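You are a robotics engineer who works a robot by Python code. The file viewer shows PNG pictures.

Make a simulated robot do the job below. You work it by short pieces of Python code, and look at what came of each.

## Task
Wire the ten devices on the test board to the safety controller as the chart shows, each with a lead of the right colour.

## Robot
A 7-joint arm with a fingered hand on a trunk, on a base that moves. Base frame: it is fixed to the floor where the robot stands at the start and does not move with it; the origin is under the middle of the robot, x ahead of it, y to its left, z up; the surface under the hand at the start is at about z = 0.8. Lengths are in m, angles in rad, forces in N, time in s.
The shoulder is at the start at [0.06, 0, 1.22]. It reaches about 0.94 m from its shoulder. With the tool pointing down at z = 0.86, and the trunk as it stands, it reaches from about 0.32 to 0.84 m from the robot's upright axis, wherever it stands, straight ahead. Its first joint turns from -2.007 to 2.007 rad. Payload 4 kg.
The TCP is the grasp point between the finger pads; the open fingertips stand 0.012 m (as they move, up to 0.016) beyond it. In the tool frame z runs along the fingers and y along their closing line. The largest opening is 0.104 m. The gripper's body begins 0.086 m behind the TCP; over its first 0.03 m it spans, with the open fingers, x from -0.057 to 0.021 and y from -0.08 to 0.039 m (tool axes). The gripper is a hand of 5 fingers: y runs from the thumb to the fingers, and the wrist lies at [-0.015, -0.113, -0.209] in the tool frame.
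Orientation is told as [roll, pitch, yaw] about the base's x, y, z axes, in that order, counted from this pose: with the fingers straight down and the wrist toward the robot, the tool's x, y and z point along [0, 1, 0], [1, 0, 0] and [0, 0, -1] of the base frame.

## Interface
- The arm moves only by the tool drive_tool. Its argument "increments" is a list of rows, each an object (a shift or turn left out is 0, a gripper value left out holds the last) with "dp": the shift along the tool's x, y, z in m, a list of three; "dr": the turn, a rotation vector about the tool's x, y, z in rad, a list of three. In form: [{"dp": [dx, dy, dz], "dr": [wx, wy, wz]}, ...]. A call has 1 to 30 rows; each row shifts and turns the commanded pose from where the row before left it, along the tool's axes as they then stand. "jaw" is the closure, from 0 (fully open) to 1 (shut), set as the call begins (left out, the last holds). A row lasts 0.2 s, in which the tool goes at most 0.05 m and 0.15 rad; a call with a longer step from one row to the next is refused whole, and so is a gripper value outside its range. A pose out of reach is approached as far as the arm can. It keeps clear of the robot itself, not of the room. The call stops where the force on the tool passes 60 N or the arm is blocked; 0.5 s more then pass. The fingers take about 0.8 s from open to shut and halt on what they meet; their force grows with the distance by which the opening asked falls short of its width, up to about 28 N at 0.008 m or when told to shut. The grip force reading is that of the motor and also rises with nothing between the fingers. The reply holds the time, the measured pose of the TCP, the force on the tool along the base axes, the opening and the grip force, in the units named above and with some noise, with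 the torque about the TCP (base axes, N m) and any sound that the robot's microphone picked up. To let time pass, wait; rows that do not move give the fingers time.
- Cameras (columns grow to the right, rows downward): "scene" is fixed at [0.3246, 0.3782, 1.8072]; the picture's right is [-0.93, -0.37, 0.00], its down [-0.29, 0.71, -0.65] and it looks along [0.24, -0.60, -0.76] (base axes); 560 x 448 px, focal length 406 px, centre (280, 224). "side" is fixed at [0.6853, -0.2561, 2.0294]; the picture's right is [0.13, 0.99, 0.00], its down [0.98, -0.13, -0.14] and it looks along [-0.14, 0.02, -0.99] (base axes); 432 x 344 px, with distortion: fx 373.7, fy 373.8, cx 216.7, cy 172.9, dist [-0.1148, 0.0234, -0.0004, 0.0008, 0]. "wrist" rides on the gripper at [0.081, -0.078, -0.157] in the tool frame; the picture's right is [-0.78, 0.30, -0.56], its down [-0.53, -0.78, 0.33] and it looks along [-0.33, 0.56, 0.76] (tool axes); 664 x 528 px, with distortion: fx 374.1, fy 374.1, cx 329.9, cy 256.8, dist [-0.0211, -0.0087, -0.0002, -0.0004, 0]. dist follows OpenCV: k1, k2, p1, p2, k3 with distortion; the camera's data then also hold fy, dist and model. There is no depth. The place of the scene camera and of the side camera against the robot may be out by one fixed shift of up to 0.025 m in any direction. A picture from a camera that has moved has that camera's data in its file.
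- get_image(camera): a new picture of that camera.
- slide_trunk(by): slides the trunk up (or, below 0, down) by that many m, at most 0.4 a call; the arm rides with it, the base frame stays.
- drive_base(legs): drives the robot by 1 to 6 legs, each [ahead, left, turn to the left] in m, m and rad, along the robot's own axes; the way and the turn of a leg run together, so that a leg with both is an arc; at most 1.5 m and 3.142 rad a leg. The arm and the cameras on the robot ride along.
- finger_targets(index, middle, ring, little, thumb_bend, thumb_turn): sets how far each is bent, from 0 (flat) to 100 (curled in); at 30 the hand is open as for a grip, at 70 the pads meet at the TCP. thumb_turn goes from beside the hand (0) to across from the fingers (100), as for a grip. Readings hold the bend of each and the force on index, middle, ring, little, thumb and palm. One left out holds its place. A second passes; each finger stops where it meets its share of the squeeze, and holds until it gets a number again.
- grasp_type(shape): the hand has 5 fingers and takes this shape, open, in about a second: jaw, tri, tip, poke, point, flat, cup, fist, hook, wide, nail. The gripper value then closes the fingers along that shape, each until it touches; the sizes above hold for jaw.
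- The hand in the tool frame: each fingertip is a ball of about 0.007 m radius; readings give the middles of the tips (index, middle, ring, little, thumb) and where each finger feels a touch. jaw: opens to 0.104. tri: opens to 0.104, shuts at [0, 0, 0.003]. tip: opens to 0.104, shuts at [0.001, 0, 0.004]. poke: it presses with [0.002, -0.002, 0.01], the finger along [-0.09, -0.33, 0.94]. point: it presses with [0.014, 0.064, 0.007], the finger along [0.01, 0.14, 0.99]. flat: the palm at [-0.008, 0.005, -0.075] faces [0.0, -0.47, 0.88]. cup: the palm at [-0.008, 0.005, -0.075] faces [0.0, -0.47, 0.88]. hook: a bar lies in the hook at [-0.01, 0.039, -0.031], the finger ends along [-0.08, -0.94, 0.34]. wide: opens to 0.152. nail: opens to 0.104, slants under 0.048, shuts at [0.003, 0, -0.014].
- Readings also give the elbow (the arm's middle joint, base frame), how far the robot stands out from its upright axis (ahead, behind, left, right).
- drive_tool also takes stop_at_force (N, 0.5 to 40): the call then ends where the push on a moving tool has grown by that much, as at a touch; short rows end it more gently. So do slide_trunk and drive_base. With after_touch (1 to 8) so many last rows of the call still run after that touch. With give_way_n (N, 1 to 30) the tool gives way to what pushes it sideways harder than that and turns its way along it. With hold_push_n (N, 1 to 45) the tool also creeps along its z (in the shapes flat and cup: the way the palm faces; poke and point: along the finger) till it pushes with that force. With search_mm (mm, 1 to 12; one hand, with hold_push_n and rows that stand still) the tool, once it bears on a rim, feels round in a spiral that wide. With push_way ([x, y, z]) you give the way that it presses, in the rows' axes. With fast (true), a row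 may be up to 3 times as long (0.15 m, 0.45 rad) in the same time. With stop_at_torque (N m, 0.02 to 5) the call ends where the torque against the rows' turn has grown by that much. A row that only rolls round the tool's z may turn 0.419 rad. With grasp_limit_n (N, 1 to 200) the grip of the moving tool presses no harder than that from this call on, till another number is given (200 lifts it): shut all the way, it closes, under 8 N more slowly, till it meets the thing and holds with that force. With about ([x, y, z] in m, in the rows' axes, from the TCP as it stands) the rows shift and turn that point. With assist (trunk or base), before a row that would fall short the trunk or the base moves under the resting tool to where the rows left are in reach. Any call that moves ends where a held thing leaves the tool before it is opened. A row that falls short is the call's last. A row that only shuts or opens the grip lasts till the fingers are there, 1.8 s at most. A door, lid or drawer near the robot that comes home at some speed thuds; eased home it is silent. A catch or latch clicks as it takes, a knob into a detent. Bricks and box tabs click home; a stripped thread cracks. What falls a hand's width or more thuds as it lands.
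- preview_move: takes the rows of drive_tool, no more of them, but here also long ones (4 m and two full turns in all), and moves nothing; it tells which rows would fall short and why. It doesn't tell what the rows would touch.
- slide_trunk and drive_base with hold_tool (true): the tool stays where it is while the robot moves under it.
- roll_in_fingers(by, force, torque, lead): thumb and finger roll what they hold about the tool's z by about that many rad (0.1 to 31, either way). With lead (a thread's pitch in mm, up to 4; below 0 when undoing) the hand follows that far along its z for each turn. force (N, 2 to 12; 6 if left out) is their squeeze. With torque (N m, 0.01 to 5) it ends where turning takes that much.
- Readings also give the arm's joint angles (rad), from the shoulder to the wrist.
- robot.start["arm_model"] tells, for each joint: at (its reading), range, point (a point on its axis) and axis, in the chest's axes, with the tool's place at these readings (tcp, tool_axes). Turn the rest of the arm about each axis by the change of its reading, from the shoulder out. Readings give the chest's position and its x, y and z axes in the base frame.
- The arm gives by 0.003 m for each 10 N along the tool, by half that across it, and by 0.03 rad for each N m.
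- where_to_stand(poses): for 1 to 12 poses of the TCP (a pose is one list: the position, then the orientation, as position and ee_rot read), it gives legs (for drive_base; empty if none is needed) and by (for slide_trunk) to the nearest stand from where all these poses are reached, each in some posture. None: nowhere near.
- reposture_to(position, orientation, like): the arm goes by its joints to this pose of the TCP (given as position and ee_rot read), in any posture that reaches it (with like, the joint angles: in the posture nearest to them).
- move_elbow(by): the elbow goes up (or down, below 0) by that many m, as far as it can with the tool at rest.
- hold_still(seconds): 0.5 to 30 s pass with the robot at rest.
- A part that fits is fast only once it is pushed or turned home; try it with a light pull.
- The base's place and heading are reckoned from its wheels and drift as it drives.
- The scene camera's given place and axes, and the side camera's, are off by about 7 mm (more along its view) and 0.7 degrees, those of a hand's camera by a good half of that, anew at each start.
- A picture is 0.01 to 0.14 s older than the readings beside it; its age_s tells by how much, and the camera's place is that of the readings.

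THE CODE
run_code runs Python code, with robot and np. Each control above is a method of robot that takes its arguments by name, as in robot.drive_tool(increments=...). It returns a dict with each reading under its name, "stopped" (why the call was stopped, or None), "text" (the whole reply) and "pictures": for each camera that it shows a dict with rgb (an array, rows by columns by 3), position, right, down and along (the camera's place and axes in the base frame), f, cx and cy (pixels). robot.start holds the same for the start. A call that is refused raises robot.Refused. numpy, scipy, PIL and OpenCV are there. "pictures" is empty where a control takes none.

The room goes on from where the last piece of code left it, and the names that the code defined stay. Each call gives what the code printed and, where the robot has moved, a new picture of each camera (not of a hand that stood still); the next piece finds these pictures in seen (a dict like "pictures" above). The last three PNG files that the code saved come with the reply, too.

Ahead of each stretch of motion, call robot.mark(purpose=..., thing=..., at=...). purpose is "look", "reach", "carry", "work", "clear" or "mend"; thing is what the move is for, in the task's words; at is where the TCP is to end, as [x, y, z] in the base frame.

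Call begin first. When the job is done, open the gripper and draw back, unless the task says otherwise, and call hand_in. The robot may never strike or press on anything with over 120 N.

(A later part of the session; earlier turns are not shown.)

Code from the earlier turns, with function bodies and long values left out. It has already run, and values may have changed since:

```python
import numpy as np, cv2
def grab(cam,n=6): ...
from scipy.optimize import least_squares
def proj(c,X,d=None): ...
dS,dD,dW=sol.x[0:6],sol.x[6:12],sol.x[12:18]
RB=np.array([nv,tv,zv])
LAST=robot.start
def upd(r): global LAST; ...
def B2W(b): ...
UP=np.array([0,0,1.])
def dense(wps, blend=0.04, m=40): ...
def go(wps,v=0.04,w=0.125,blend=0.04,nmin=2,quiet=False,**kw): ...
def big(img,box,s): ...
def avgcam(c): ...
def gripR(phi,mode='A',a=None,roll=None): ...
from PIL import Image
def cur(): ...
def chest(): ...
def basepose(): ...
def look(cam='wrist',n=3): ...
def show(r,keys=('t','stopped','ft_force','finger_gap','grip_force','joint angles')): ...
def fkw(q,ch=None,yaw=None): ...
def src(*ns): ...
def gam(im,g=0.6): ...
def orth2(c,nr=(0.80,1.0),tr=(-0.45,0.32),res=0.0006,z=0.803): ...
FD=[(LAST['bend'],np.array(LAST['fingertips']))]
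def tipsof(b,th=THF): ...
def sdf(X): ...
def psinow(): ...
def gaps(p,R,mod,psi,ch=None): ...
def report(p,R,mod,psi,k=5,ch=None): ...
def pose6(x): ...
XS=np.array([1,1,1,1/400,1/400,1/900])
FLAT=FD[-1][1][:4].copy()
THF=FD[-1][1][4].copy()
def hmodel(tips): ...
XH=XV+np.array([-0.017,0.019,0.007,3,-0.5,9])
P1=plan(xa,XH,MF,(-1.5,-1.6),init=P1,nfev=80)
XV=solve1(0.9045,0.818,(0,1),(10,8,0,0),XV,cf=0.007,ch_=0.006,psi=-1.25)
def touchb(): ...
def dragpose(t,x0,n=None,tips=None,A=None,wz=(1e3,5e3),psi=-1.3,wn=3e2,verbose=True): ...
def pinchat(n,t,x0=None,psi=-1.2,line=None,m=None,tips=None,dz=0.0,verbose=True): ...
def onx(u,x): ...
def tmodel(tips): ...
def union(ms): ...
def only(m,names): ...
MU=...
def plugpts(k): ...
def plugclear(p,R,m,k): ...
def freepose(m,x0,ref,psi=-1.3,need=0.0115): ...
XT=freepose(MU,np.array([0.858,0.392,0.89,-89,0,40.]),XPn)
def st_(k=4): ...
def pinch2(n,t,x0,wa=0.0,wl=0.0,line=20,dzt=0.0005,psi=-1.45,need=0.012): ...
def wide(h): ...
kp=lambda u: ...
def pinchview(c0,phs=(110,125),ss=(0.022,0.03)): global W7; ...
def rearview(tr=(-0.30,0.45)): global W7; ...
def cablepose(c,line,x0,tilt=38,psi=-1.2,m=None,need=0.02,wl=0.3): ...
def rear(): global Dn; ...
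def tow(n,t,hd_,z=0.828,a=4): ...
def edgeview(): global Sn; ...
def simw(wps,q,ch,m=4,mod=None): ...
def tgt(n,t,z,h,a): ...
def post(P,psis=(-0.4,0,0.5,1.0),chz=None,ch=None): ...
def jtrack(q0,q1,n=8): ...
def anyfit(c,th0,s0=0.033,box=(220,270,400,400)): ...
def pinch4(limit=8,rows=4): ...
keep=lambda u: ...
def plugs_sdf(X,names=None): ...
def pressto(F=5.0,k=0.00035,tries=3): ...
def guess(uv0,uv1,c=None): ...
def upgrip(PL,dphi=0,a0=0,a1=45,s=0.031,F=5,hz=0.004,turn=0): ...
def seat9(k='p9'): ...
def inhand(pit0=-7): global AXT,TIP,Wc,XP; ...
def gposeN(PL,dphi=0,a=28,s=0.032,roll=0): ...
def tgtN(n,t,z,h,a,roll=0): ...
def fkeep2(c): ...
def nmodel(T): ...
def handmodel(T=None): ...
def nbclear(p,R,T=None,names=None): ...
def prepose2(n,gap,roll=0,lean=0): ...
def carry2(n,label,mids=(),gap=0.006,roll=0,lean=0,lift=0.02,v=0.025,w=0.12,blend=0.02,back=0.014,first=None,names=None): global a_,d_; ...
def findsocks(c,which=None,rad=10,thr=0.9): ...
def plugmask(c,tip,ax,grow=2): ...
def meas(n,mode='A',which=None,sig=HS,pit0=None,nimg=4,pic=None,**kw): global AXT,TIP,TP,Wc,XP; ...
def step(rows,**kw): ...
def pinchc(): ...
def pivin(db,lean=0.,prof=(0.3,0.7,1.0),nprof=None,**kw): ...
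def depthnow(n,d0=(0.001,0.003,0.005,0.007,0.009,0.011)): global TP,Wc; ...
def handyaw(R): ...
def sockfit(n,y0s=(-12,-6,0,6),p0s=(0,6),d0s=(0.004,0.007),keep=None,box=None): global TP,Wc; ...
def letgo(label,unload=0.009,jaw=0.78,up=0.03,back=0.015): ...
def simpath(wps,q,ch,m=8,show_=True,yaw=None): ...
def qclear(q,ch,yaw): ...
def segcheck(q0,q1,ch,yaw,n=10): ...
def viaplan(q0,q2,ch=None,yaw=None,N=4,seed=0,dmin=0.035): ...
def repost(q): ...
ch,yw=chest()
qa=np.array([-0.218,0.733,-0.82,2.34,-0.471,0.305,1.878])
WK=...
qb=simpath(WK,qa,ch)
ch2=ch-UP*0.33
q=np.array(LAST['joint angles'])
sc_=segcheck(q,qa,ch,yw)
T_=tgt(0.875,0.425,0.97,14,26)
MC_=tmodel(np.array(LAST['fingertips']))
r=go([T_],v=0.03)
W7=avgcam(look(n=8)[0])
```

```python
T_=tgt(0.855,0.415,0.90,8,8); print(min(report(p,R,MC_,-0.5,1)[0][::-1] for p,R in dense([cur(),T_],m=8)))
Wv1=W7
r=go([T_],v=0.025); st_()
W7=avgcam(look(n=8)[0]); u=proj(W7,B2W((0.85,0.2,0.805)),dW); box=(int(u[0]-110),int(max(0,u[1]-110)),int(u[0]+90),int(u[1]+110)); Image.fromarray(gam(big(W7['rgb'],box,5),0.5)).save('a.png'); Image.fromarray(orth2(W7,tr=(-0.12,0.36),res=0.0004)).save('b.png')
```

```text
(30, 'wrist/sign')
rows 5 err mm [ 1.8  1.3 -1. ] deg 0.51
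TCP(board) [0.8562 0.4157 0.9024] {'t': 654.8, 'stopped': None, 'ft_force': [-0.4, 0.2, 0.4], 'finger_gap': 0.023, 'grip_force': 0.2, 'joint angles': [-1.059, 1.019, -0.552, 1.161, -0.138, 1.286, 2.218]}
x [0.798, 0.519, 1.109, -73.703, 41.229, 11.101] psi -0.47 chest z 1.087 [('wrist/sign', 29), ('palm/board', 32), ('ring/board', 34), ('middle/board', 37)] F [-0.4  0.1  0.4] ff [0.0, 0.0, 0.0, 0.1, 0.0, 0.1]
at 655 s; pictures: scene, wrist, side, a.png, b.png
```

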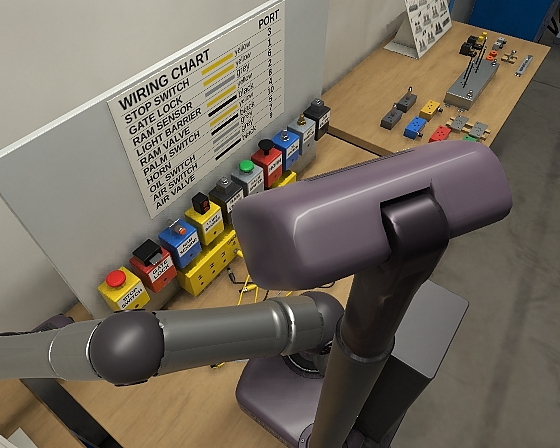

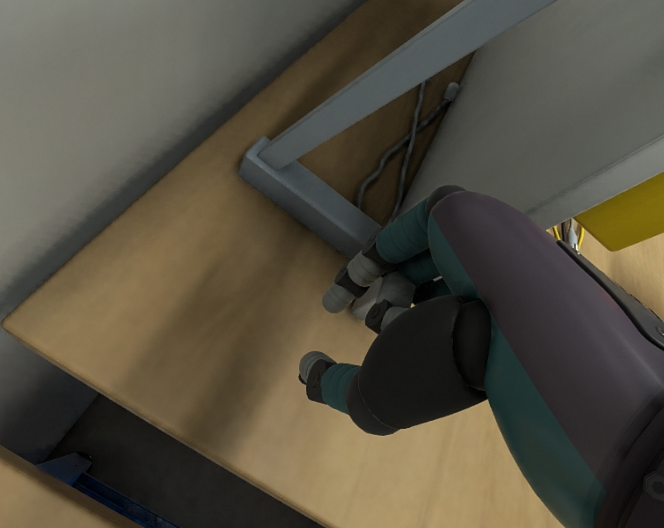

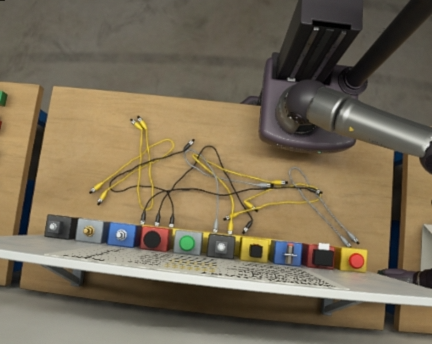

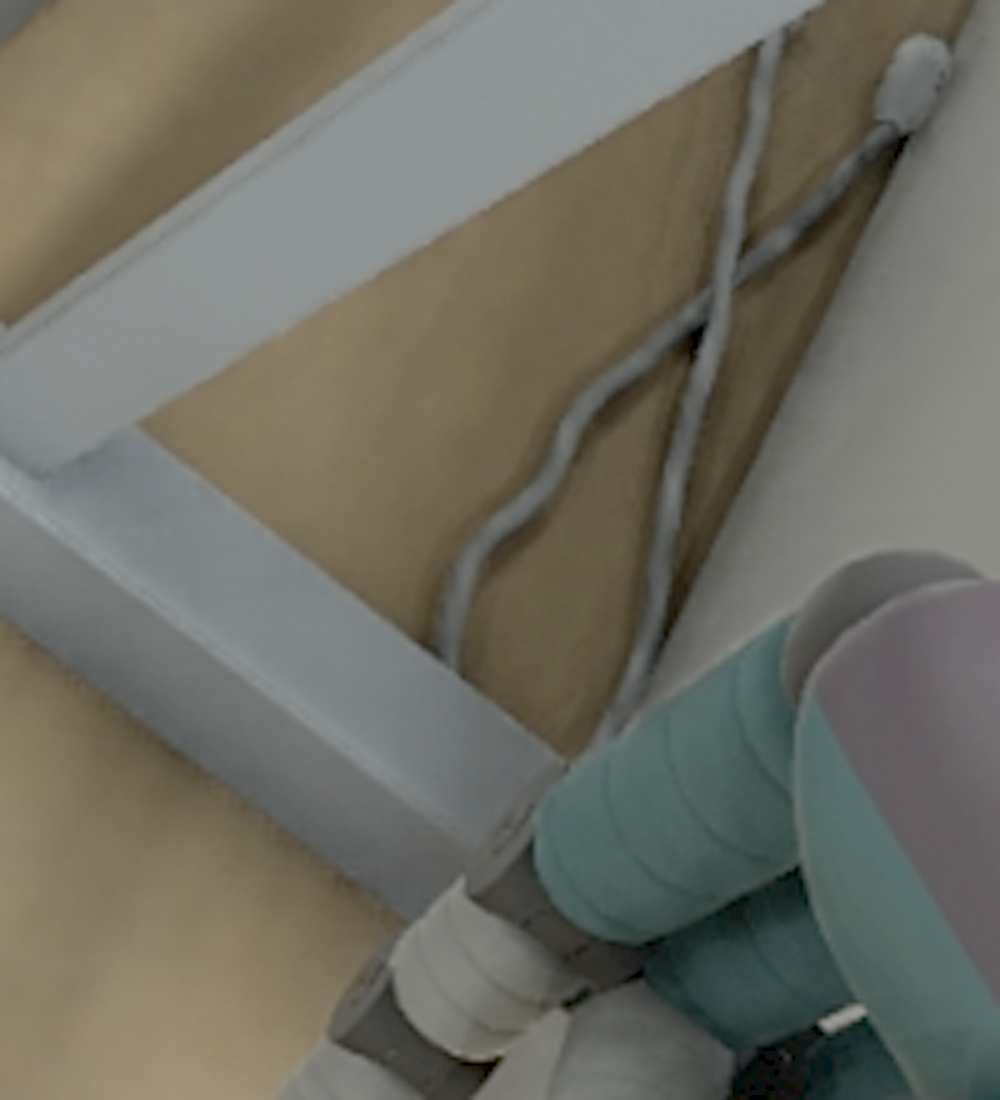

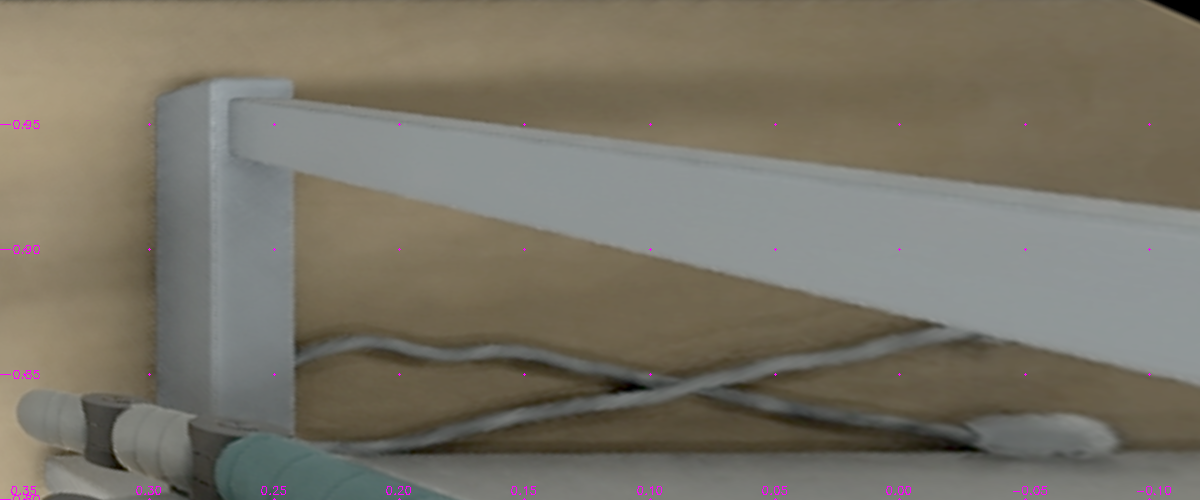

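```python
import linecache
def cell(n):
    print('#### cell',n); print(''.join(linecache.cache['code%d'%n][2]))
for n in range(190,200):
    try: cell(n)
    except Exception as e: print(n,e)
```

```text
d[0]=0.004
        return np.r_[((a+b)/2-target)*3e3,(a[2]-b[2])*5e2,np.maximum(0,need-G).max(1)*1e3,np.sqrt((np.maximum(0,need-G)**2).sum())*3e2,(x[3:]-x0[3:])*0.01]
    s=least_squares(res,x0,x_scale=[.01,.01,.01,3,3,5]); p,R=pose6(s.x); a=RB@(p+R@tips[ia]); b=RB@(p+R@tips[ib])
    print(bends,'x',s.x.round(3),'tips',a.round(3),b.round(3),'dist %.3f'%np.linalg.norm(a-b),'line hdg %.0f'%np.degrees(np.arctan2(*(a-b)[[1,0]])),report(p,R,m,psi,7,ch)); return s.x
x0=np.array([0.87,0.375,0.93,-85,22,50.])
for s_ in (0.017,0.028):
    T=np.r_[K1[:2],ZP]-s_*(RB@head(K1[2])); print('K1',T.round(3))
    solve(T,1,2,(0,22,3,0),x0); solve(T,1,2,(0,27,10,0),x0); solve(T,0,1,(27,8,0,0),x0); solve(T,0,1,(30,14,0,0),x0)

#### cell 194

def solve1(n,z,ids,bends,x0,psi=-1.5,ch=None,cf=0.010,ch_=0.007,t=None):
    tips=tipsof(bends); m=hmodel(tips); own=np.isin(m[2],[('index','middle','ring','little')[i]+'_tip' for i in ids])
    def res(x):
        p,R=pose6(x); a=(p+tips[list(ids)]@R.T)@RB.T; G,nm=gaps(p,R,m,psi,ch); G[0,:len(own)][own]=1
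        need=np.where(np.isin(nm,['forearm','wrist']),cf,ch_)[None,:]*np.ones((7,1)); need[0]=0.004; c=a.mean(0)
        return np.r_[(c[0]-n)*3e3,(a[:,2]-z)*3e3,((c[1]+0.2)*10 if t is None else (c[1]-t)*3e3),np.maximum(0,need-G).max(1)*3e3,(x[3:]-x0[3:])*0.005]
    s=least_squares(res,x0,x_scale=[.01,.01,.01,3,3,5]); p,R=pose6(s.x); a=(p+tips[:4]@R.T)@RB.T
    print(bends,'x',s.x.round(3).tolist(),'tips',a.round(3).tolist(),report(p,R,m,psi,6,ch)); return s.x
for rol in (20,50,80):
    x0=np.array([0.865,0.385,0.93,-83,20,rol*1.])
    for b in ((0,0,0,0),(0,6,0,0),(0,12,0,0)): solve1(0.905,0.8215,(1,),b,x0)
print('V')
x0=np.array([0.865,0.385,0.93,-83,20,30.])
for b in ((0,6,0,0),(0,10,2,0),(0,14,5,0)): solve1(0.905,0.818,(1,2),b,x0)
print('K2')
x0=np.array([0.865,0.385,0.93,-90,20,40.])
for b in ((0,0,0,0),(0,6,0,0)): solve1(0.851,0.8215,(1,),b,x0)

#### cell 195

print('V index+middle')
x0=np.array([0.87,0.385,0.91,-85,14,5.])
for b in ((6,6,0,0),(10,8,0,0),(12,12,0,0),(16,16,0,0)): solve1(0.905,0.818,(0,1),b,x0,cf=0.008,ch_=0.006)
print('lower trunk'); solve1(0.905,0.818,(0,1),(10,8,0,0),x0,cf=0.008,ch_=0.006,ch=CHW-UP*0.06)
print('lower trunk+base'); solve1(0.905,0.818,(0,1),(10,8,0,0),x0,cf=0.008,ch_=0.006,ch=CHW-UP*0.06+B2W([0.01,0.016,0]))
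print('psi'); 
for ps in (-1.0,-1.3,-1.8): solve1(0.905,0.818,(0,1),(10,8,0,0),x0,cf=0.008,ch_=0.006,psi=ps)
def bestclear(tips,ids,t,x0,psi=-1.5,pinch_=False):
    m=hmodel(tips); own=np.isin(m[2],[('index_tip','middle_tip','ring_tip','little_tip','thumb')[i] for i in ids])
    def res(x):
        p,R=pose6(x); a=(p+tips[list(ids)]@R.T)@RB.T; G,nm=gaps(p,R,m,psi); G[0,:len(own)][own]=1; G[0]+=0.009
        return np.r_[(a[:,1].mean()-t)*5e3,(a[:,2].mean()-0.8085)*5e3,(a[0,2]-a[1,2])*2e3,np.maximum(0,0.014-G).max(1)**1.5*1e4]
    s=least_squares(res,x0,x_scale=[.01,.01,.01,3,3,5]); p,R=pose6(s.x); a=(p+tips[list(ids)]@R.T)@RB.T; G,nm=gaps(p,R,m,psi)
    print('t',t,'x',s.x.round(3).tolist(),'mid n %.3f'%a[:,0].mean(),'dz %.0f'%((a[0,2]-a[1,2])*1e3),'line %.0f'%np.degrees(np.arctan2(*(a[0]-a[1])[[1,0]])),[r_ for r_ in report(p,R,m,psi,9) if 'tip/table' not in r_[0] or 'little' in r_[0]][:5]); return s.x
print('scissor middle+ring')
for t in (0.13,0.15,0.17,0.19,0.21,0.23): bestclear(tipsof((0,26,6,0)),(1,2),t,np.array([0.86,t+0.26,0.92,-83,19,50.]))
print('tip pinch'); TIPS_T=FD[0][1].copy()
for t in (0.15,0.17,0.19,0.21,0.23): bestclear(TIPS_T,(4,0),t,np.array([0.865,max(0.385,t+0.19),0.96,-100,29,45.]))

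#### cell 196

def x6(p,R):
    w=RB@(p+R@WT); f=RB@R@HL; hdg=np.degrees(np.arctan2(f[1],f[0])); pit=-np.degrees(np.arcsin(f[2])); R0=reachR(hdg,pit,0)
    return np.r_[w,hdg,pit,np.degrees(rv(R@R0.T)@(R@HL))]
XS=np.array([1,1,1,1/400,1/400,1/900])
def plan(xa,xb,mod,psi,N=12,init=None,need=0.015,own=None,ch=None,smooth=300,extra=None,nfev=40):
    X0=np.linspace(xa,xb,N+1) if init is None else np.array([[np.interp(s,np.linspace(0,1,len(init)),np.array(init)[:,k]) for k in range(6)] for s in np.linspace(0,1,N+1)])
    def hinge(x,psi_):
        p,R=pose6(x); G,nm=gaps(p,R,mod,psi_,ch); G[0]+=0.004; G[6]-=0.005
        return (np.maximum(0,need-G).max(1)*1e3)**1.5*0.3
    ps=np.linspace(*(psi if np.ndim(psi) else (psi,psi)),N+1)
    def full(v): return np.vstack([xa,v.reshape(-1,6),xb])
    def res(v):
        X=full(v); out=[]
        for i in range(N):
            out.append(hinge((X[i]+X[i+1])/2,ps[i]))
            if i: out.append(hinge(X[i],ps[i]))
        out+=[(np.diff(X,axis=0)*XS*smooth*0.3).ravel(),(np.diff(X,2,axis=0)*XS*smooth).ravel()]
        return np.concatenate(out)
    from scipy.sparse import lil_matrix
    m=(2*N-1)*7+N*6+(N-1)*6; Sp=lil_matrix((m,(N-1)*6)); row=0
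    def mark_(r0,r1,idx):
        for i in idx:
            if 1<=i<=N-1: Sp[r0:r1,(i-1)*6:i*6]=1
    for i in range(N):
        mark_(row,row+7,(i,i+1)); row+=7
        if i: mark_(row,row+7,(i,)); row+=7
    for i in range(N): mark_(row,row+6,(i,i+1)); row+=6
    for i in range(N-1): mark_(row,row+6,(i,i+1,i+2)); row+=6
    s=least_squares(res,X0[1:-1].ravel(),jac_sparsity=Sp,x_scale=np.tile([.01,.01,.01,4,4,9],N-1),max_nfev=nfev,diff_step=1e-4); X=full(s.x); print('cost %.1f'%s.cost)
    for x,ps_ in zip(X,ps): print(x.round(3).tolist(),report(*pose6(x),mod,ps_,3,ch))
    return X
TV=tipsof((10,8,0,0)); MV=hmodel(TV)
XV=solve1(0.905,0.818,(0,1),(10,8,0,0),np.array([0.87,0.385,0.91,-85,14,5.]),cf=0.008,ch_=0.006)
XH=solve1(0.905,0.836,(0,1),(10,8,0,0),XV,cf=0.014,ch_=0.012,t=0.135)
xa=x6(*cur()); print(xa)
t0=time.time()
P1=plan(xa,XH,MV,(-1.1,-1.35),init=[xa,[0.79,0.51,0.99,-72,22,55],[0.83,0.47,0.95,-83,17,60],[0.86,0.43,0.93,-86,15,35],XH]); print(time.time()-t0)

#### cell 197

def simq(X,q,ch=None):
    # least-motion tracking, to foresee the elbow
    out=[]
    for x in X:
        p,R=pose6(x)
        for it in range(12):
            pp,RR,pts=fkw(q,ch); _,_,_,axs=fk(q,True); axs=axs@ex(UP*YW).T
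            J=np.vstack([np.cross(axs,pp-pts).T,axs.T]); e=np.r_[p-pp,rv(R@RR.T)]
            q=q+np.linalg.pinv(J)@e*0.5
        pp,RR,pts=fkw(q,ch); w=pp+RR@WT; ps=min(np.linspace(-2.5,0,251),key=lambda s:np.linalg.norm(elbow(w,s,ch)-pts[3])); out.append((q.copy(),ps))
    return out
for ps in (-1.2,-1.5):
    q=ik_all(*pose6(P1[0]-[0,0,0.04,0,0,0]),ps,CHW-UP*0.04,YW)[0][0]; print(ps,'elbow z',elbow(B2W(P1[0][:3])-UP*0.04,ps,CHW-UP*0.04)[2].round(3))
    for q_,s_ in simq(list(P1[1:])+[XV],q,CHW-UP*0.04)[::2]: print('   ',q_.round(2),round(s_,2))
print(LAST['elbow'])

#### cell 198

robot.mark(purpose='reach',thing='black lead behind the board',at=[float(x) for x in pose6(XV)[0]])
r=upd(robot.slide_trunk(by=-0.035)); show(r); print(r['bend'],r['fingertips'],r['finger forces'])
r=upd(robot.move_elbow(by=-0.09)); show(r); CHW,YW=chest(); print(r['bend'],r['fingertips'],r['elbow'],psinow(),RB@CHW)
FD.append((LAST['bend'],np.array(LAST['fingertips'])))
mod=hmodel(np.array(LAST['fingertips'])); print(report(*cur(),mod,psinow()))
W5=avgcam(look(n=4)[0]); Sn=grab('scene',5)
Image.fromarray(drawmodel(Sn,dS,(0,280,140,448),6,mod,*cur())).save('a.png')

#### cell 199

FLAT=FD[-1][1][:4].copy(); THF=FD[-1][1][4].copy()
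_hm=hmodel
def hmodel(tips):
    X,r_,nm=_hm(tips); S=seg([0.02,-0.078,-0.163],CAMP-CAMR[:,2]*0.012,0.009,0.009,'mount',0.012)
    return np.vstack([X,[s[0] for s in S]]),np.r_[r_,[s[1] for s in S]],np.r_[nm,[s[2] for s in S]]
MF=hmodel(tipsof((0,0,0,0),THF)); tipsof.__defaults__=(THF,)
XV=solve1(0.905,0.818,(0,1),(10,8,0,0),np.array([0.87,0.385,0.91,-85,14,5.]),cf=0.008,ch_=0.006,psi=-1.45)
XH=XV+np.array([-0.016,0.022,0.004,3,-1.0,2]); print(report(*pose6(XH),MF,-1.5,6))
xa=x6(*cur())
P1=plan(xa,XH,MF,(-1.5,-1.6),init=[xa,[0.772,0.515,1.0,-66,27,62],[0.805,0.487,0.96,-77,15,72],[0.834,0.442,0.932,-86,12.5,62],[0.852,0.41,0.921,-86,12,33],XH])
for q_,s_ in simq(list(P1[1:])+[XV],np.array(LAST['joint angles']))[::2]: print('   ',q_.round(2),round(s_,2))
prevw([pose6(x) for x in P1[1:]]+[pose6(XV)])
at 655 s; pictures: none, as the robot has not moved
```

```python
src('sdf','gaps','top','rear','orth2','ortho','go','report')
CHW,YW=chest(); print(RB@CHW,YW,basepose())
```

```text
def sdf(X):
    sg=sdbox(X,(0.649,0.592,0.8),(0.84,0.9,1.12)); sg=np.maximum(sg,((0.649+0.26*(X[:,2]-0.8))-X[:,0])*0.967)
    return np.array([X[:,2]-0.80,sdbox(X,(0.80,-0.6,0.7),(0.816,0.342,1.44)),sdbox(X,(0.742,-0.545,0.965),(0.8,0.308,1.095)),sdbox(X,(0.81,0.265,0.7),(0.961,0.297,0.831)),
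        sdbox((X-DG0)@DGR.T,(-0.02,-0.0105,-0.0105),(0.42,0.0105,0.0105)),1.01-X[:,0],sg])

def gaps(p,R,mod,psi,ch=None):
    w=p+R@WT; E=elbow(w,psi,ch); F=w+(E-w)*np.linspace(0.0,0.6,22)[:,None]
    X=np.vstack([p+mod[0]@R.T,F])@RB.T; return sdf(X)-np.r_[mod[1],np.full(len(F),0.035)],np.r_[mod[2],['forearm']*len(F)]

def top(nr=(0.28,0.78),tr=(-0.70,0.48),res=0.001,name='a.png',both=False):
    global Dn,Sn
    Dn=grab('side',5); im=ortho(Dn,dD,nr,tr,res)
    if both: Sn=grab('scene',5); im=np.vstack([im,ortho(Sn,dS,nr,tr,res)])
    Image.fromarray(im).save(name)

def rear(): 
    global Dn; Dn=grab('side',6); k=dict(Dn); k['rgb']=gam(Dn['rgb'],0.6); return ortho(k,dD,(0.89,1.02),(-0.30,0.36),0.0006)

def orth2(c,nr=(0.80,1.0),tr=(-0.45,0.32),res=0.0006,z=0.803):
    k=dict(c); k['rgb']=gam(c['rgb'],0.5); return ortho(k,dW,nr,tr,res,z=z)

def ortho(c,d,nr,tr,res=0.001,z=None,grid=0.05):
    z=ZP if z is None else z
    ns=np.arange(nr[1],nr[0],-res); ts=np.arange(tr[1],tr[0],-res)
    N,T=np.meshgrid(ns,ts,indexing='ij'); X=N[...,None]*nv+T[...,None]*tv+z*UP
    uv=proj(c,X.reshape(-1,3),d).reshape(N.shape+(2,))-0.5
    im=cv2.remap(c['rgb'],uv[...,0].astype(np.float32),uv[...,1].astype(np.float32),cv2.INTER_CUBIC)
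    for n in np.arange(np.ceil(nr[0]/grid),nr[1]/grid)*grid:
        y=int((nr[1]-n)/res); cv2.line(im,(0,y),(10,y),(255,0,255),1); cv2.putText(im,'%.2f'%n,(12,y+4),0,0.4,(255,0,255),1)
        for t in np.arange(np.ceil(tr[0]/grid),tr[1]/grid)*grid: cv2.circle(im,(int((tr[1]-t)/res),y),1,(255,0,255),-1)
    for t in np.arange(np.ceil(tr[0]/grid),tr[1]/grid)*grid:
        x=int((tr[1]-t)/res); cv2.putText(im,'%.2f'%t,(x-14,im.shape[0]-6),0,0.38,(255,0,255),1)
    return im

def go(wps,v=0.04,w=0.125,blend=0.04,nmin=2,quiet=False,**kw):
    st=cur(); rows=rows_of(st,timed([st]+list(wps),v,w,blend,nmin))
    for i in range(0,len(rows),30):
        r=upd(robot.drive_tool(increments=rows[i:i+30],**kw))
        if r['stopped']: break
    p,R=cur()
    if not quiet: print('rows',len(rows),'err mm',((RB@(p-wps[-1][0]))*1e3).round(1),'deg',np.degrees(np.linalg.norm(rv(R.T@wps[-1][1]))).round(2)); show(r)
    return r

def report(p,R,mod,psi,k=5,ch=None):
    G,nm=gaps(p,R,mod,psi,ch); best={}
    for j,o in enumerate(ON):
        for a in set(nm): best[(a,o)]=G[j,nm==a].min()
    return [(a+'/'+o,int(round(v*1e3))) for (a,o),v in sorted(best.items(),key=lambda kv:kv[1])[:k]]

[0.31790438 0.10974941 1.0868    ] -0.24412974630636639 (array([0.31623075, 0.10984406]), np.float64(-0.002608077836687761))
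at 655 s; pictures: none, as the robot has not moved
```

```python
W7=avgcam(look(n=6)[0]); Sn=grab('scene',5); Sd=grab('side',5)
Image.fromarray(gam(W7['rgb'])).resize((1328,1056),Image.BICUBIC).save('a.png')
Image.fromarray(np.clip(Sn['rgb'],0,255).astype(np.uint8)).resize((1120,896),Image.BICUBIC).save('b.png')
Image.fromarray(np.clip(Sd['rgb'],0,255).astype(np.uint8)).resize((1296,1032),Image.BICUBIC).save('c.png')
```

```text
at 655 s; pictures: a.png, b.png, c.png
```

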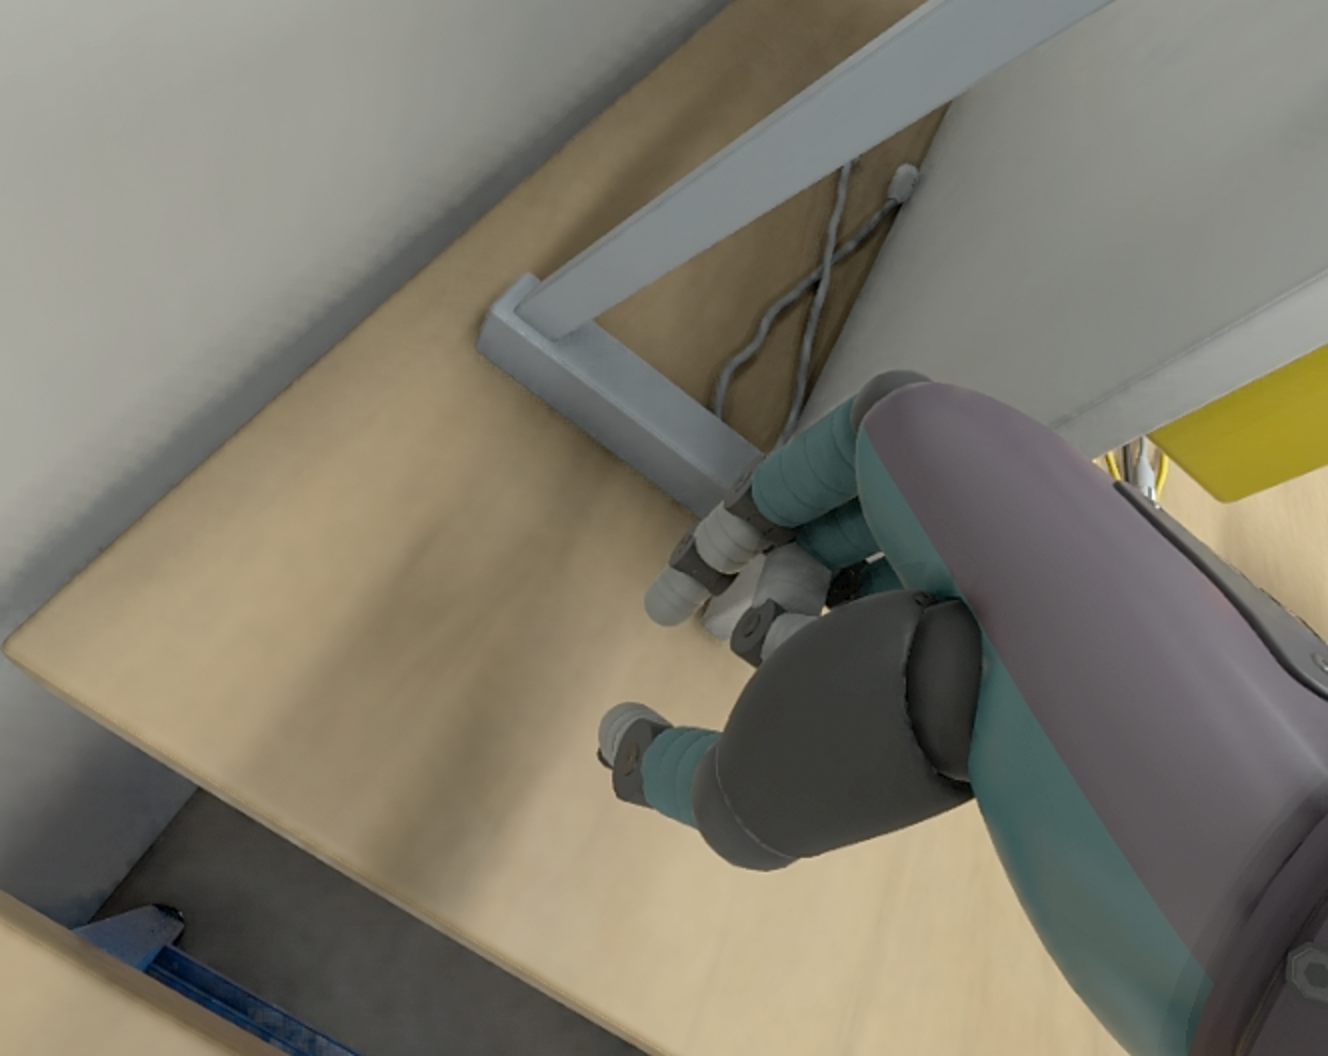

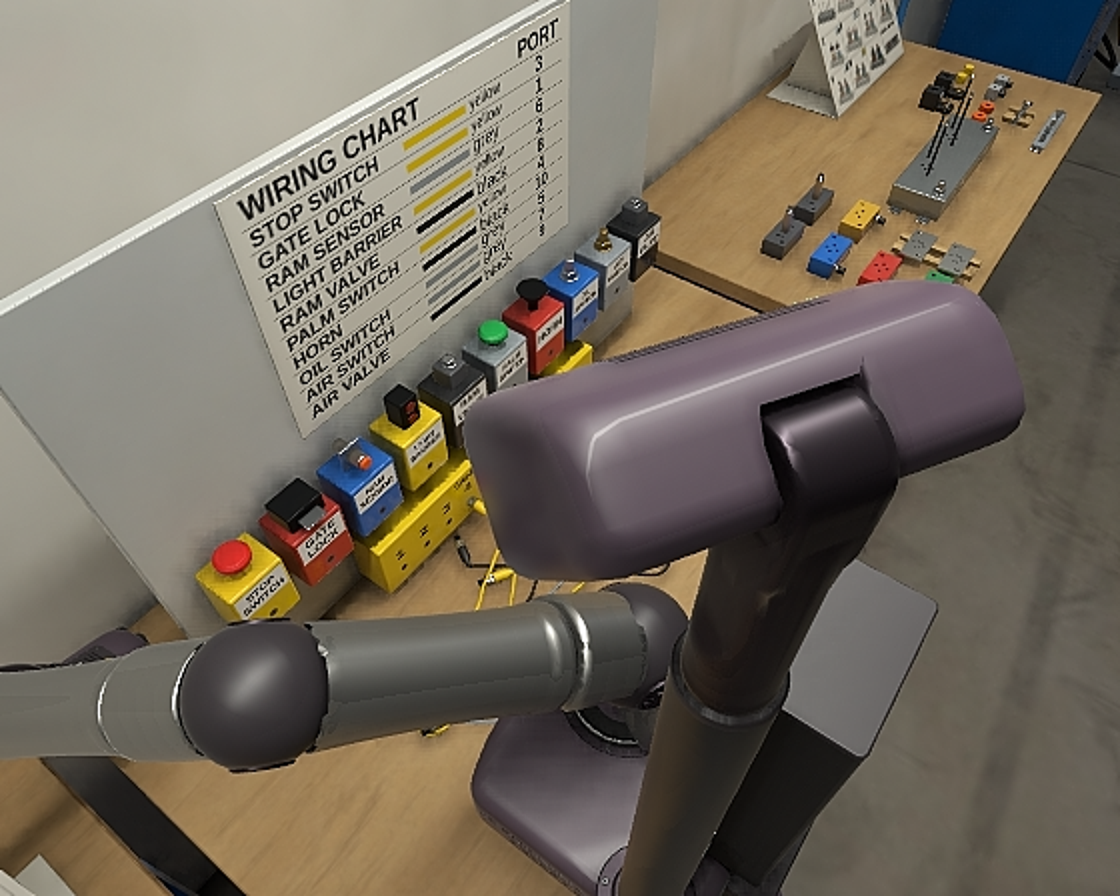

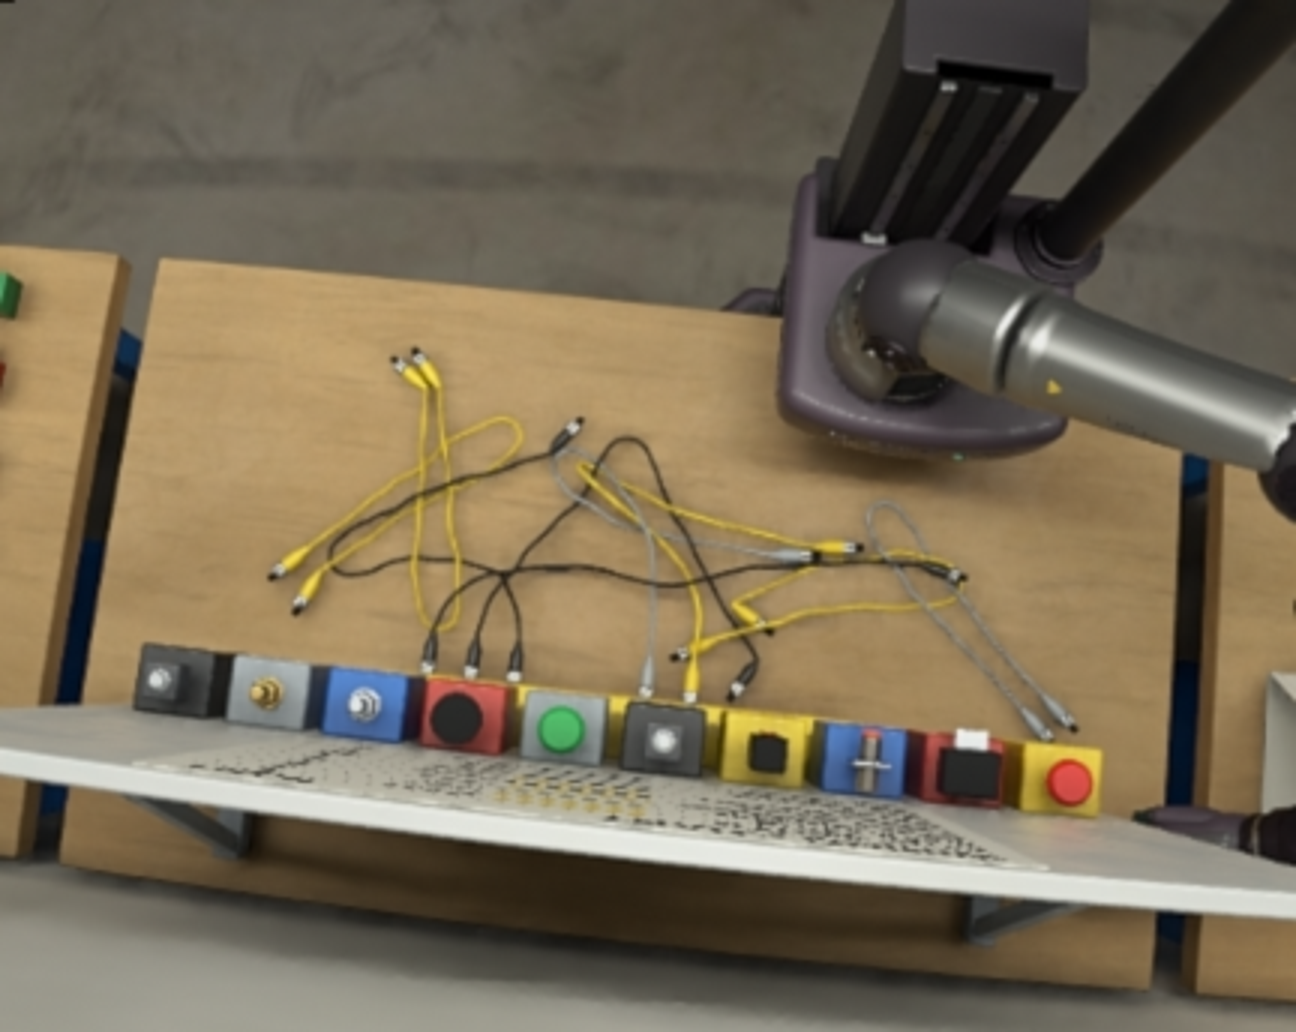

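```python
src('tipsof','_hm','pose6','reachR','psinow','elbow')
print(FLAT,THF); print(FD[0]); 
for b in ((0,0,0,0),(15,15,15,15),(30,30,30,30)): T=tipsof(b); print(b,T.round(4).tolist(),np.linalg.norm(np.diff(T[:4],axis=0),axis=1).round(4))
print(P1.round(3)); print(XV,XH,XT)
Image.fromarray(orth2(W7,nr=(0.80,0.98),tr=(-0.15,0.32),res=0.0004)).save('a.png')
```

```text
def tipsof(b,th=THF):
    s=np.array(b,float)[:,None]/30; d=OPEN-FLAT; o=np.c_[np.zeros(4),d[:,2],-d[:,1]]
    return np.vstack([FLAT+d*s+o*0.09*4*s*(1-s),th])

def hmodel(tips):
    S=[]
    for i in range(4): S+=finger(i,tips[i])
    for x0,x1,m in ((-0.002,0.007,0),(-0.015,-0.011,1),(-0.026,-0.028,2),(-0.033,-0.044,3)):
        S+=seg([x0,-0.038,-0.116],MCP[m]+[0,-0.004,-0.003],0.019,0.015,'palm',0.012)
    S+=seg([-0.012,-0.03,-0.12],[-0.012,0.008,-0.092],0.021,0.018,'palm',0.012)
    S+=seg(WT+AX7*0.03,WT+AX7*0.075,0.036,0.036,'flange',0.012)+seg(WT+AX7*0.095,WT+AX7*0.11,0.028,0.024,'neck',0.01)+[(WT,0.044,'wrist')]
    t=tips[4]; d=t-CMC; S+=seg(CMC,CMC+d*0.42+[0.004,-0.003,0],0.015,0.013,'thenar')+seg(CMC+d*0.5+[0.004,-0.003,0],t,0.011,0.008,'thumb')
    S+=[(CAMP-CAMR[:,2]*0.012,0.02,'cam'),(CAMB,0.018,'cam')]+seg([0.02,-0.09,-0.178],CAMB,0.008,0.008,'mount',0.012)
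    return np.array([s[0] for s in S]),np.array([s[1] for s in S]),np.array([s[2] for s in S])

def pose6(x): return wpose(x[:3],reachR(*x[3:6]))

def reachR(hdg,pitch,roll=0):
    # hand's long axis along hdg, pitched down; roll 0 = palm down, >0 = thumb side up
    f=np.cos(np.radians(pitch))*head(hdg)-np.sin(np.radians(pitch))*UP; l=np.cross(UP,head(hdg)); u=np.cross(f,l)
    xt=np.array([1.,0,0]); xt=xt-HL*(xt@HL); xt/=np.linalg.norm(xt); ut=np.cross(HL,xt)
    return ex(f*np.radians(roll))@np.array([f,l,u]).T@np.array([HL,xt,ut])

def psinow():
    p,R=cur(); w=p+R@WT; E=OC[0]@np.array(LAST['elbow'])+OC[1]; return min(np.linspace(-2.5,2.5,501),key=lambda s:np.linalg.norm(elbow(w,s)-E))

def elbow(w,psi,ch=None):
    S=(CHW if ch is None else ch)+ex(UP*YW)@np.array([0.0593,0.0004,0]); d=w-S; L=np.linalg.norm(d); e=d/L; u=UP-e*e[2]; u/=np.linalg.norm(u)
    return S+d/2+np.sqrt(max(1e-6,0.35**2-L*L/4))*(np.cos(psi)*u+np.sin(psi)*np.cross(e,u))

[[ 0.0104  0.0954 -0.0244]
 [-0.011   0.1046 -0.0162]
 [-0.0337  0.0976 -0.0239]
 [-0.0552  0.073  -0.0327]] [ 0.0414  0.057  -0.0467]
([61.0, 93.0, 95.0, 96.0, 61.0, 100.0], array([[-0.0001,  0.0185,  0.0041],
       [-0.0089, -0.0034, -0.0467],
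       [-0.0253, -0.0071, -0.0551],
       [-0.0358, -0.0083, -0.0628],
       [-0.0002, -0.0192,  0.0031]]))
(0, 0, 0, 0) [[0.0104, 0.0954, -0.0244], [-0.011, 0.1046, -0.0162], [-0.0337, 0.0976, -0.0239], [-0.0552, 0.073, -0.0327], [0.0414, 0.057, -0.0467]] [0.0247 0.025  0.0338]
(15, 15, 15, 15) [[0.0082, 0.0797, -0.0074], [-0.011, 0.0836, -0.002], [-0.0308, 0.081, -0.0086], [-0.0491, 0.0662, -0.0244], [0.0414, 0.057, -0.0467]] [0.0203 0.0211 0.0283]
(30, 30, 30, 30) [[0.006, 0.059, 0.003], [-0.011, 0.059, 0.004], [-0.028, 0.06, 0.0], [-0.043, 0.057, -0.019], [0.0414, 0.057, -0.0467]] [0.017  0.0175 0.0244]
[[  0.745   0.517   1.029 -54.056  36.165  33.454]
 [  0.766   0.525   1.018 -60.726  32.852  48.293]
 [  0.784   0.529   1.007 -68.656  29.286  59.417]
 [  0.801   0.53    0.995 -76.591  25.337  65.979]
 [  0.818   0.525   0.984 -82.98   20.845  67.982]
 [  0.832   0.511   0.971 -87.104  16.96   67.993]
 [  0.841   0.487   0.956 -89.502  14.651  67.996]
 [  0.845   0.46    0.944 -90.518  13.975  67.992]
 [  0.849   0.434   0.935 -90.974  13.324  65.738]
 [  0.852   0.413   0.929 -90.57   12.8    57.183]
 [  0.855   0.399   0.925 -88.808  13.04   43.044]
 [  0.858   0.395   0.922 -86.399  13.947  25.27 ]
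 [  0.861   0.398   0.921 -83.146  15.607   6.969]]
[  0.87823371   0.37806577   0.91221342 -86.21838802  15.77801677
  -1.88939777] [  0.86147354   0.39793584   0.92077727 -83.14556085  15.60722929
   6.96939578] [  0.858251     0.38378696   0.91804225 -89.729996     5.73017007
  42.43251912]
at 655 s; pictures: a.png
```

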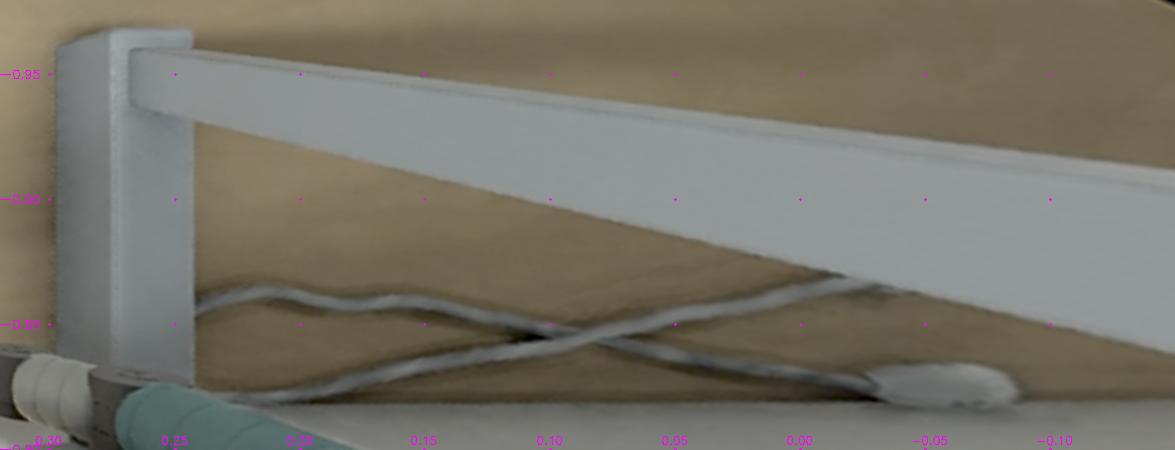

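```python
CHW,YW=chest(); CH0=CHW-UP*0.018
FNM=('index','middle','ring','little')
def tippose(i,n,t,z,tips,x0,psi=-1.3,ch=None,need=0.013,reg=10,verbose=True,m=None):
    m=hmodel(tips) if m is None else m; own=np.isin(m[2],[FNM[i]+'_tip'])
    def res(x):
        p,R=pose6(x); a=RB@(p+R@tips[i]); G,nm=gaps(p,R,m,psi,ch); G[0,:len(own)][own]=1; G[0]+=0.006
        return np.r_[(a-[n,t,z])*1e4,np.maximum(0,need-G).max(1)**1.5*1e4,(x-x0)*XS*reg]
    s=least_squares(res,x0,x_scale=[.01,.01,.01,3,3,5]); p,R=pose6(s.x)
    rep=[r_ for r_ in report(p,R,m,psi,7,ch) if r_[0]!=FNM[i]+'_tip/table']
    if verbose: print(FNM[i],(n,t),s.x.round(3).tolist(),rep[:4])
    return s.x
for i,b in ((0,(18,0,0,0)),(1,(0,12,0,0)),(2,(0,0,18,0))):
    T=tipsof(b)
    for n,t in ((0.852,0.11),(0.856,0.13),(0.859,0.16),(0.86,0.19),(0.862,0.215),(0.87,0.24),(0.89,0.245)):
        tippose(i,n,t,0.812,T,np.array([0.865,t+0.26,0.93,-90,18,10.]),ch=CH0)
```

```text
index (0.852, 0.11) [0.885, 0.369, 0.912, -95.315, 13.869, -45.881] [('forearm/board', 0), ('little_tip/board', 0), ('cam/table', 1), ('little/board', 2)]
index (0.856, 0.13) [0.883, 0.38, 0.934, -93.163, 19.1, -51.954] [('thumb/table', 3), ('forearm/board', 10), ('little_tip/board', 10), ('little/board', 11)]
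index (0.859, 0.16) [0.88, 0.386, 0.976, -92.135, 29.146, -52.528] [('thumb/table', 10), ('thenar/foot', 13), ('little_tip/board', 13), ('palm/board', 13)]
index (0.86, 0.19) [0.903, 0.439, 0.933, -102.275, 18.791, -11.997] [('little_tip/board', -14), ('little/board', -11), ('ring_tip/board', 0), ('cam/wall', 1)]
index (0.862, 0.215) [0.88, 0.377, 1.039, -93.264, 47.385, -45.573] [('thumb/foot', 6), ('little_tip/board', 7), ('forearm/board', 7), ('little/board', 9)]
index (0.87, 0.24) [0.873, 0.376, 1.056, -90.456, 53.691, -34.599] [('thumb/foot', 4), ('little_tip/board', 6), ('forearm/board', 6), ('palm/board', 7)]
index (0.89, 0.245) [0.856, 0.46, 0.987, -86.996, 33.386, 10.142] [('index/foot', -2), ('little_tip/foot', -2), ('thumb/diag', -1), ('index_tip/foot', 1)]
middle (0.852, 0.11) [0.888, 0.372, 0.925, -94.754, 19.625, -36.882] [('thumb/table', 0), ('forearm/board', 3), ('little_tip/board', 3), ('little/board', 5)]
middle (0.856, 0.13) [0.879, 0.378, 0.956, -91.782, 26.721, -40.79] [('thumb/table', 4), ('forearm/board', 8), ('little_tip/board', 8), ('little/board', 9)]
middle (0.859, 0.16) [0.879, 0.381, 0.994, -91.207, 36.174, -41.274] [('index_tip/table', 10), ('little_tip/board', 11), ('forearm/board', 11), ('thumb/foot', 11)]
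middle (0.86, 0.19) [0.875, 0.379, 1.029, -90.379, 45.39, -36.289] [('little_tip/board', 9), ('forearm/board', 9), ('palm/board', 9), ('thumb/foot', 9)]
middle (0.862, 0.215) [0.875, 0.375, 1.05, -90.561, 52.147, -27.96] [('little_tip/board', 6), ('forearm/board', 6), ('thumb/foot', 6), ('little/board', 7)]
middle (0.87, 0.24) [0.863, 0.496, 0.942, -87.473, 22.338, -8.782] [('middle/foot', -5), ('thumb/foot', -5), ('middle_tip/foot', 2), ('thumb/diag', 3)]
middle (0.89, 0.245) [0.847, 0.444, 1.015, -74.864, 41.032, -26.444] [('middle/foot', -1), ('index_tip/foot', -1), ('index/foot', -1), ('thumb/foot', 0)]
ring (0.852, 0.11) [0.871, 0.37, 0.911, -88.087, 16.583, -18.787] [('forearm/board', 1), ('palm/foot', 5), ('neck/foot', 5), ('thenar/foot', 9)]
ring (0.856, 0.13) [0.873, 0.38, 0.933, -88.87, 20.365, -4.453] [('little_tip/board', 10), ('forearm/board', 10), ('little/board', 11), ('thenar/foot', 11)]
ring (0.859, 0.16) [0.866, 0.388, 0.972, -85.123, 30.529, -14.859] [('thenar/diag', 12), ('palm/board', 12), ('thenar/foot', 13), ('flange/board', 14)]
ring (0.86, 0.19) [0.852, 0.434, 0.947, -83.227, 23.322, -1.585] [('thumb/diag', 5), ('palm/board', 6), ('thenar/diag', 8), ('thumb/foot', 8)]
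ring (0.862, 0.215) [0.843, 0.457, 0.95, -83.235, 22.786, 18.469] [('thumb/diag', -1), ('palm/board', 3), ('little/foot', 4), ('ring/foot', 7)]
ring (0.87, 0.24) [0.824, 0.41, 1.028, -76.883, 43.82, 44.616] [('little/foot', -2), ('little_tip/foot', -2), ('thumb/diag', -1), ('thenar/diag', -1)]
ring (0.89, 0.245) [0.788, 0.445, 0.976, -66.511, 29.561, 57.615] [('little/foot', -12), ('little_tip/foot', -12), ('ring/foot', -5), ('thumb/diag', -2)]
at 655 s; pictures: none, as the robot has not moved
```

```python
print('shape change here',report(*cur(),MU,psinow(),6))
for i,b in ((1,(0,12,0,0)),(1,(0,20,0,0)),(2,(0,0,18,0)),(2,(0,0,26,0))):
    T=tipsof(b); x=np.array([0.87,0.385,0.96,-88,28,-15.]); print(b)
    for n,t in ((0.846,0.155),(0.87,0.14),(0.89,0.125),(0.91,0.12),(0.93,0.12),(0.95,0.125),(0.95,0.15),(0.95,0.18)):
        x=tippose(i,n,t,0.8075,T,x,ch=CH0)
```

```text
shape change here [('little_tip/board', -14), ('little/board', -2), ('ring/board', 5), ('ring_tip/board', 7), ('middle/board', 24), ('middle_tip/board', 29)]
(0, 12, 0, 0)
middle (0.846, 0.155) [0.884, 0.375, 0.989, -95.045, 36.661, -52.4] [('index_tip/table', 1), ('thumb/table', 2), ('little_tip/board', 6), ('forearm/board', 6)]
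middle (0.87, 0.14) [0.876, 0.382, 0.963, -89.197, 28.566, -23.284] [('little_tip/board', 11), ('forearm/board', 11), ('thenar/foot', 12), ('palm/board', 12)]
middle (0.89, 0.125) [0.863, 0.383, 0.931, -85.046, 21.017, 13.061] [('forearm/board', 12), ('thenar/foot', 12), ('palm/foot', 12), ('palm/diag', 12)]
middle (0.91, 0.12) [0.858, 0.379, 0.921, -79.497, 18.895, 12.823] [('forearm/board', 7), ('thenar/foot', 8), ('palm/foot', 8), ('palm/diag', 9)]
middle (0.93, 0.12) [0.853, 0.376, 0.915, -74.177, 17.4, 13.677] [('forearm/board', 4), ('palm/diag', 5), ('palm/foot', 5), ('thenar/foot', 5)]
middle (0.95, 0.125) [0.858, 0.37, 0.926, -66.656, 20.554, -30.808] [('forearm/board', 0), ('thenar/foot', 1), ('thumb/table', 1), ('palm/diag', 2)]
middle (0.95, 0.15) [0.849, 0.372, 0.959, -62.217, 28.253, -36.265] [('palm/diag', -2), ('thenar/foot', -1), ('wrist/board', 1), ('forearm/board', 1)]
middle (0.95, 0.18) [0.839, 0.377, 0.986, -56.854, 34.779, -37.581] [('palm/diag', -10), ('thumb/diag', -10), ('thumb/foot', -7), ('thenar/diag', -4)]
(0, 20, 0, 0)
middle (0.846, 0.155) [0.88, 0.379, 0.977, -92.217, 32.11, -45.54] [('thumb/table', 5), ('index_tip/table', 7), ('forearm/board', 9), ('little_tip/board', 9)]
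middle (0.87, 0.14) [0.874, 0.384, 0.951, -87.593, 24.084, -23.338] [('forearm/board', 13), ('thenar/foot', 13), ('flange/diag', 13), ('palm/board', 14)]
middle (0.89, 0.125) [0.867, 0.383, 0.92, -86.244, 16.583, 10.744] [('forearm/board', 12), ('thenar/foot', 12), ('palm/foot', 12), ('palm/diag', 12)]
middle (0.91, 0.12) [0.863, 0.378, 0.913, -80.624, 14.893, 8.842] [('forearm/board', 7), ('neck/foot', 8), ('palm/diag', 9), ('thenar/foot', 10)]
middle (0.93, 0.12) [0.863, 0.373, 0.915, -71.444, 16.118, -27.621] [('forearm/board', 3), ('thenar/foot', 3), ('palm/diag', 6), ('flange/diag', 7)]
middle (0.95, 0.125) [0.85, 0.372, 0.903, -67.918, 12.611, 0.942] [('forearm/board', 0), ('palm/diag', 1), ('wrist/board', 1), ('thenar/foot', 2)]
middle (0.95, 0.15) [0.835, 0.385, 0.913, -66.609, 15.368, 21.696] [('thenar/diag', -6), ('palm/diag', -2), ('flange/board', 1), ('wrist/board', 3)]
middle (0.95, 0.18) [0.813, 0.404, 0.915, -62.252, 16.091, 30.301] [('thenar/diag', -14), ('thumb/diag', -6), ('flange/board', -5), ('palm/foot', -4)]
(0, 0, 18, 0)
ring (0.846, 0.155) [0.878, 0.378, 0.972, -90.548, 32.809, -24.114] [('index_tip/table', 5), ('middle_tip/table', 6), ('little_tip/board', 8), ('forearm/board', 8)]
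ring (0.87, 0.14) [0.863, 0.384, 0.942, -83.742, 22.968, 0.196] [('forearm/board', 13), ('palm/diag', 13), ('thenar/foot', 13), ('ring/table', 13)]
ring (0.89, 0.125) [0.856, 0.379, 0.916, -79.409, 16.443, 11.66] [('forearm/board', 8), ('thenar/foot', 8), ('palm/foot', 8), ('neck/foot', 9)]
ring (0.91, 0.12) [0.854, 0.374, 0.909, -74.776, 14.657, 14.197] [('forearm/board', 2), ('neck/foot', 5), ('palm/foot', 5), ('wrist/board', 5)]
ring (0.93, 0.12) [0.853, 0.37, 0.904, -70.16, 13.713, 13.321] [('forearm/board', -1), ('palm/diag', 0), ('neck/foot', 2), ('palm/foot', 2)]
ring (0.95, 0.125) [0.848, 0.367, 0.902, -64.565, 13.043, 15.585] [('palm/diag', -6), ('forearm/board', -5), ('wrist/board', -4), ('thenar/diag', 0)]
ring (0.95, 0.15) [0.846, 0.365, 0.952, -56.571, 28.444, -31.924] [('palm/diag', -7), ('thenar/foot', -7), ('wrist/board', -6), ('forearm/board', -6)]
ring (0.95, 0.18) [0.849, 0.37, 0.984, -56.185, 34.24, -6.431] [('palm/diag', -22), ('thenar/diag', -21), ('thumb/diag', -2), ('forearm/board', -1)]
(0, 0, 26, 0)
ring (0.846, 0.155) [0.875, 0.381, 0.961, -88.963, 28.252, -24.034] [('little_tip/board', 11), ('forearm/board', 11), ('palm/board', 11), ('thenar/foot', 11)]
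ring (0.87, 0.14) [0.865, 0.384, 0.933, -84.122, 19.157, -2.118] [('forearm/board', 13), ('thenar/foot', 13), ('palm/diag', 13), ('flange/diag', 15)]
ring (0.89, 0.125) [0.862, 0.379, 0.909, -82.022, 12.797, 15.181] [('forearm/board', 7), ('neck/foot', 8), ('palm/foot', 8), ('palm/diag', 9)]
ring (0.91, 0.12) [0.857, 0.373, 0.902, -76.786, 11.052, 16.681] [('forearm/board', 2), ('neck/foot', 4), ('palm/foot', 4), ('palm/diag', 5)]
ring (0.93, 0.12) [0.853, 0.367, 0.902, -76.255, 11.606, 47.045] [('forearm/board', -4), ('palm/foot', 0), ('wrist/board', 0), ('palm/diag', 1)]
ring (0.95, 0.125) [0.853, 0.365, 0.901, -72.833, 12.122, 55.629] [('forearm/board', -6), ('palm/diag', -5), ('neck/diag', -2), ('little_tip/table', -2)]
ring (0.95, 0.15) [0.839, 0.378, 0.913, -69.651, 15.141, 58.838] [('palm/diag', -5), ('thenar/diag', -5), ('little_tip/table', -3), ('wrist/board', -1)]
ring (0.95, 0.18) [0.829, 0.383, 0.948, -65.628, 23.507, 61.398] [('thenar/diag', -14), ('palm/diag', -9), ('little_tip/table', -2), ('flange/board', -1)]
at 655 s; pictures: none, as the robot has not moved
```

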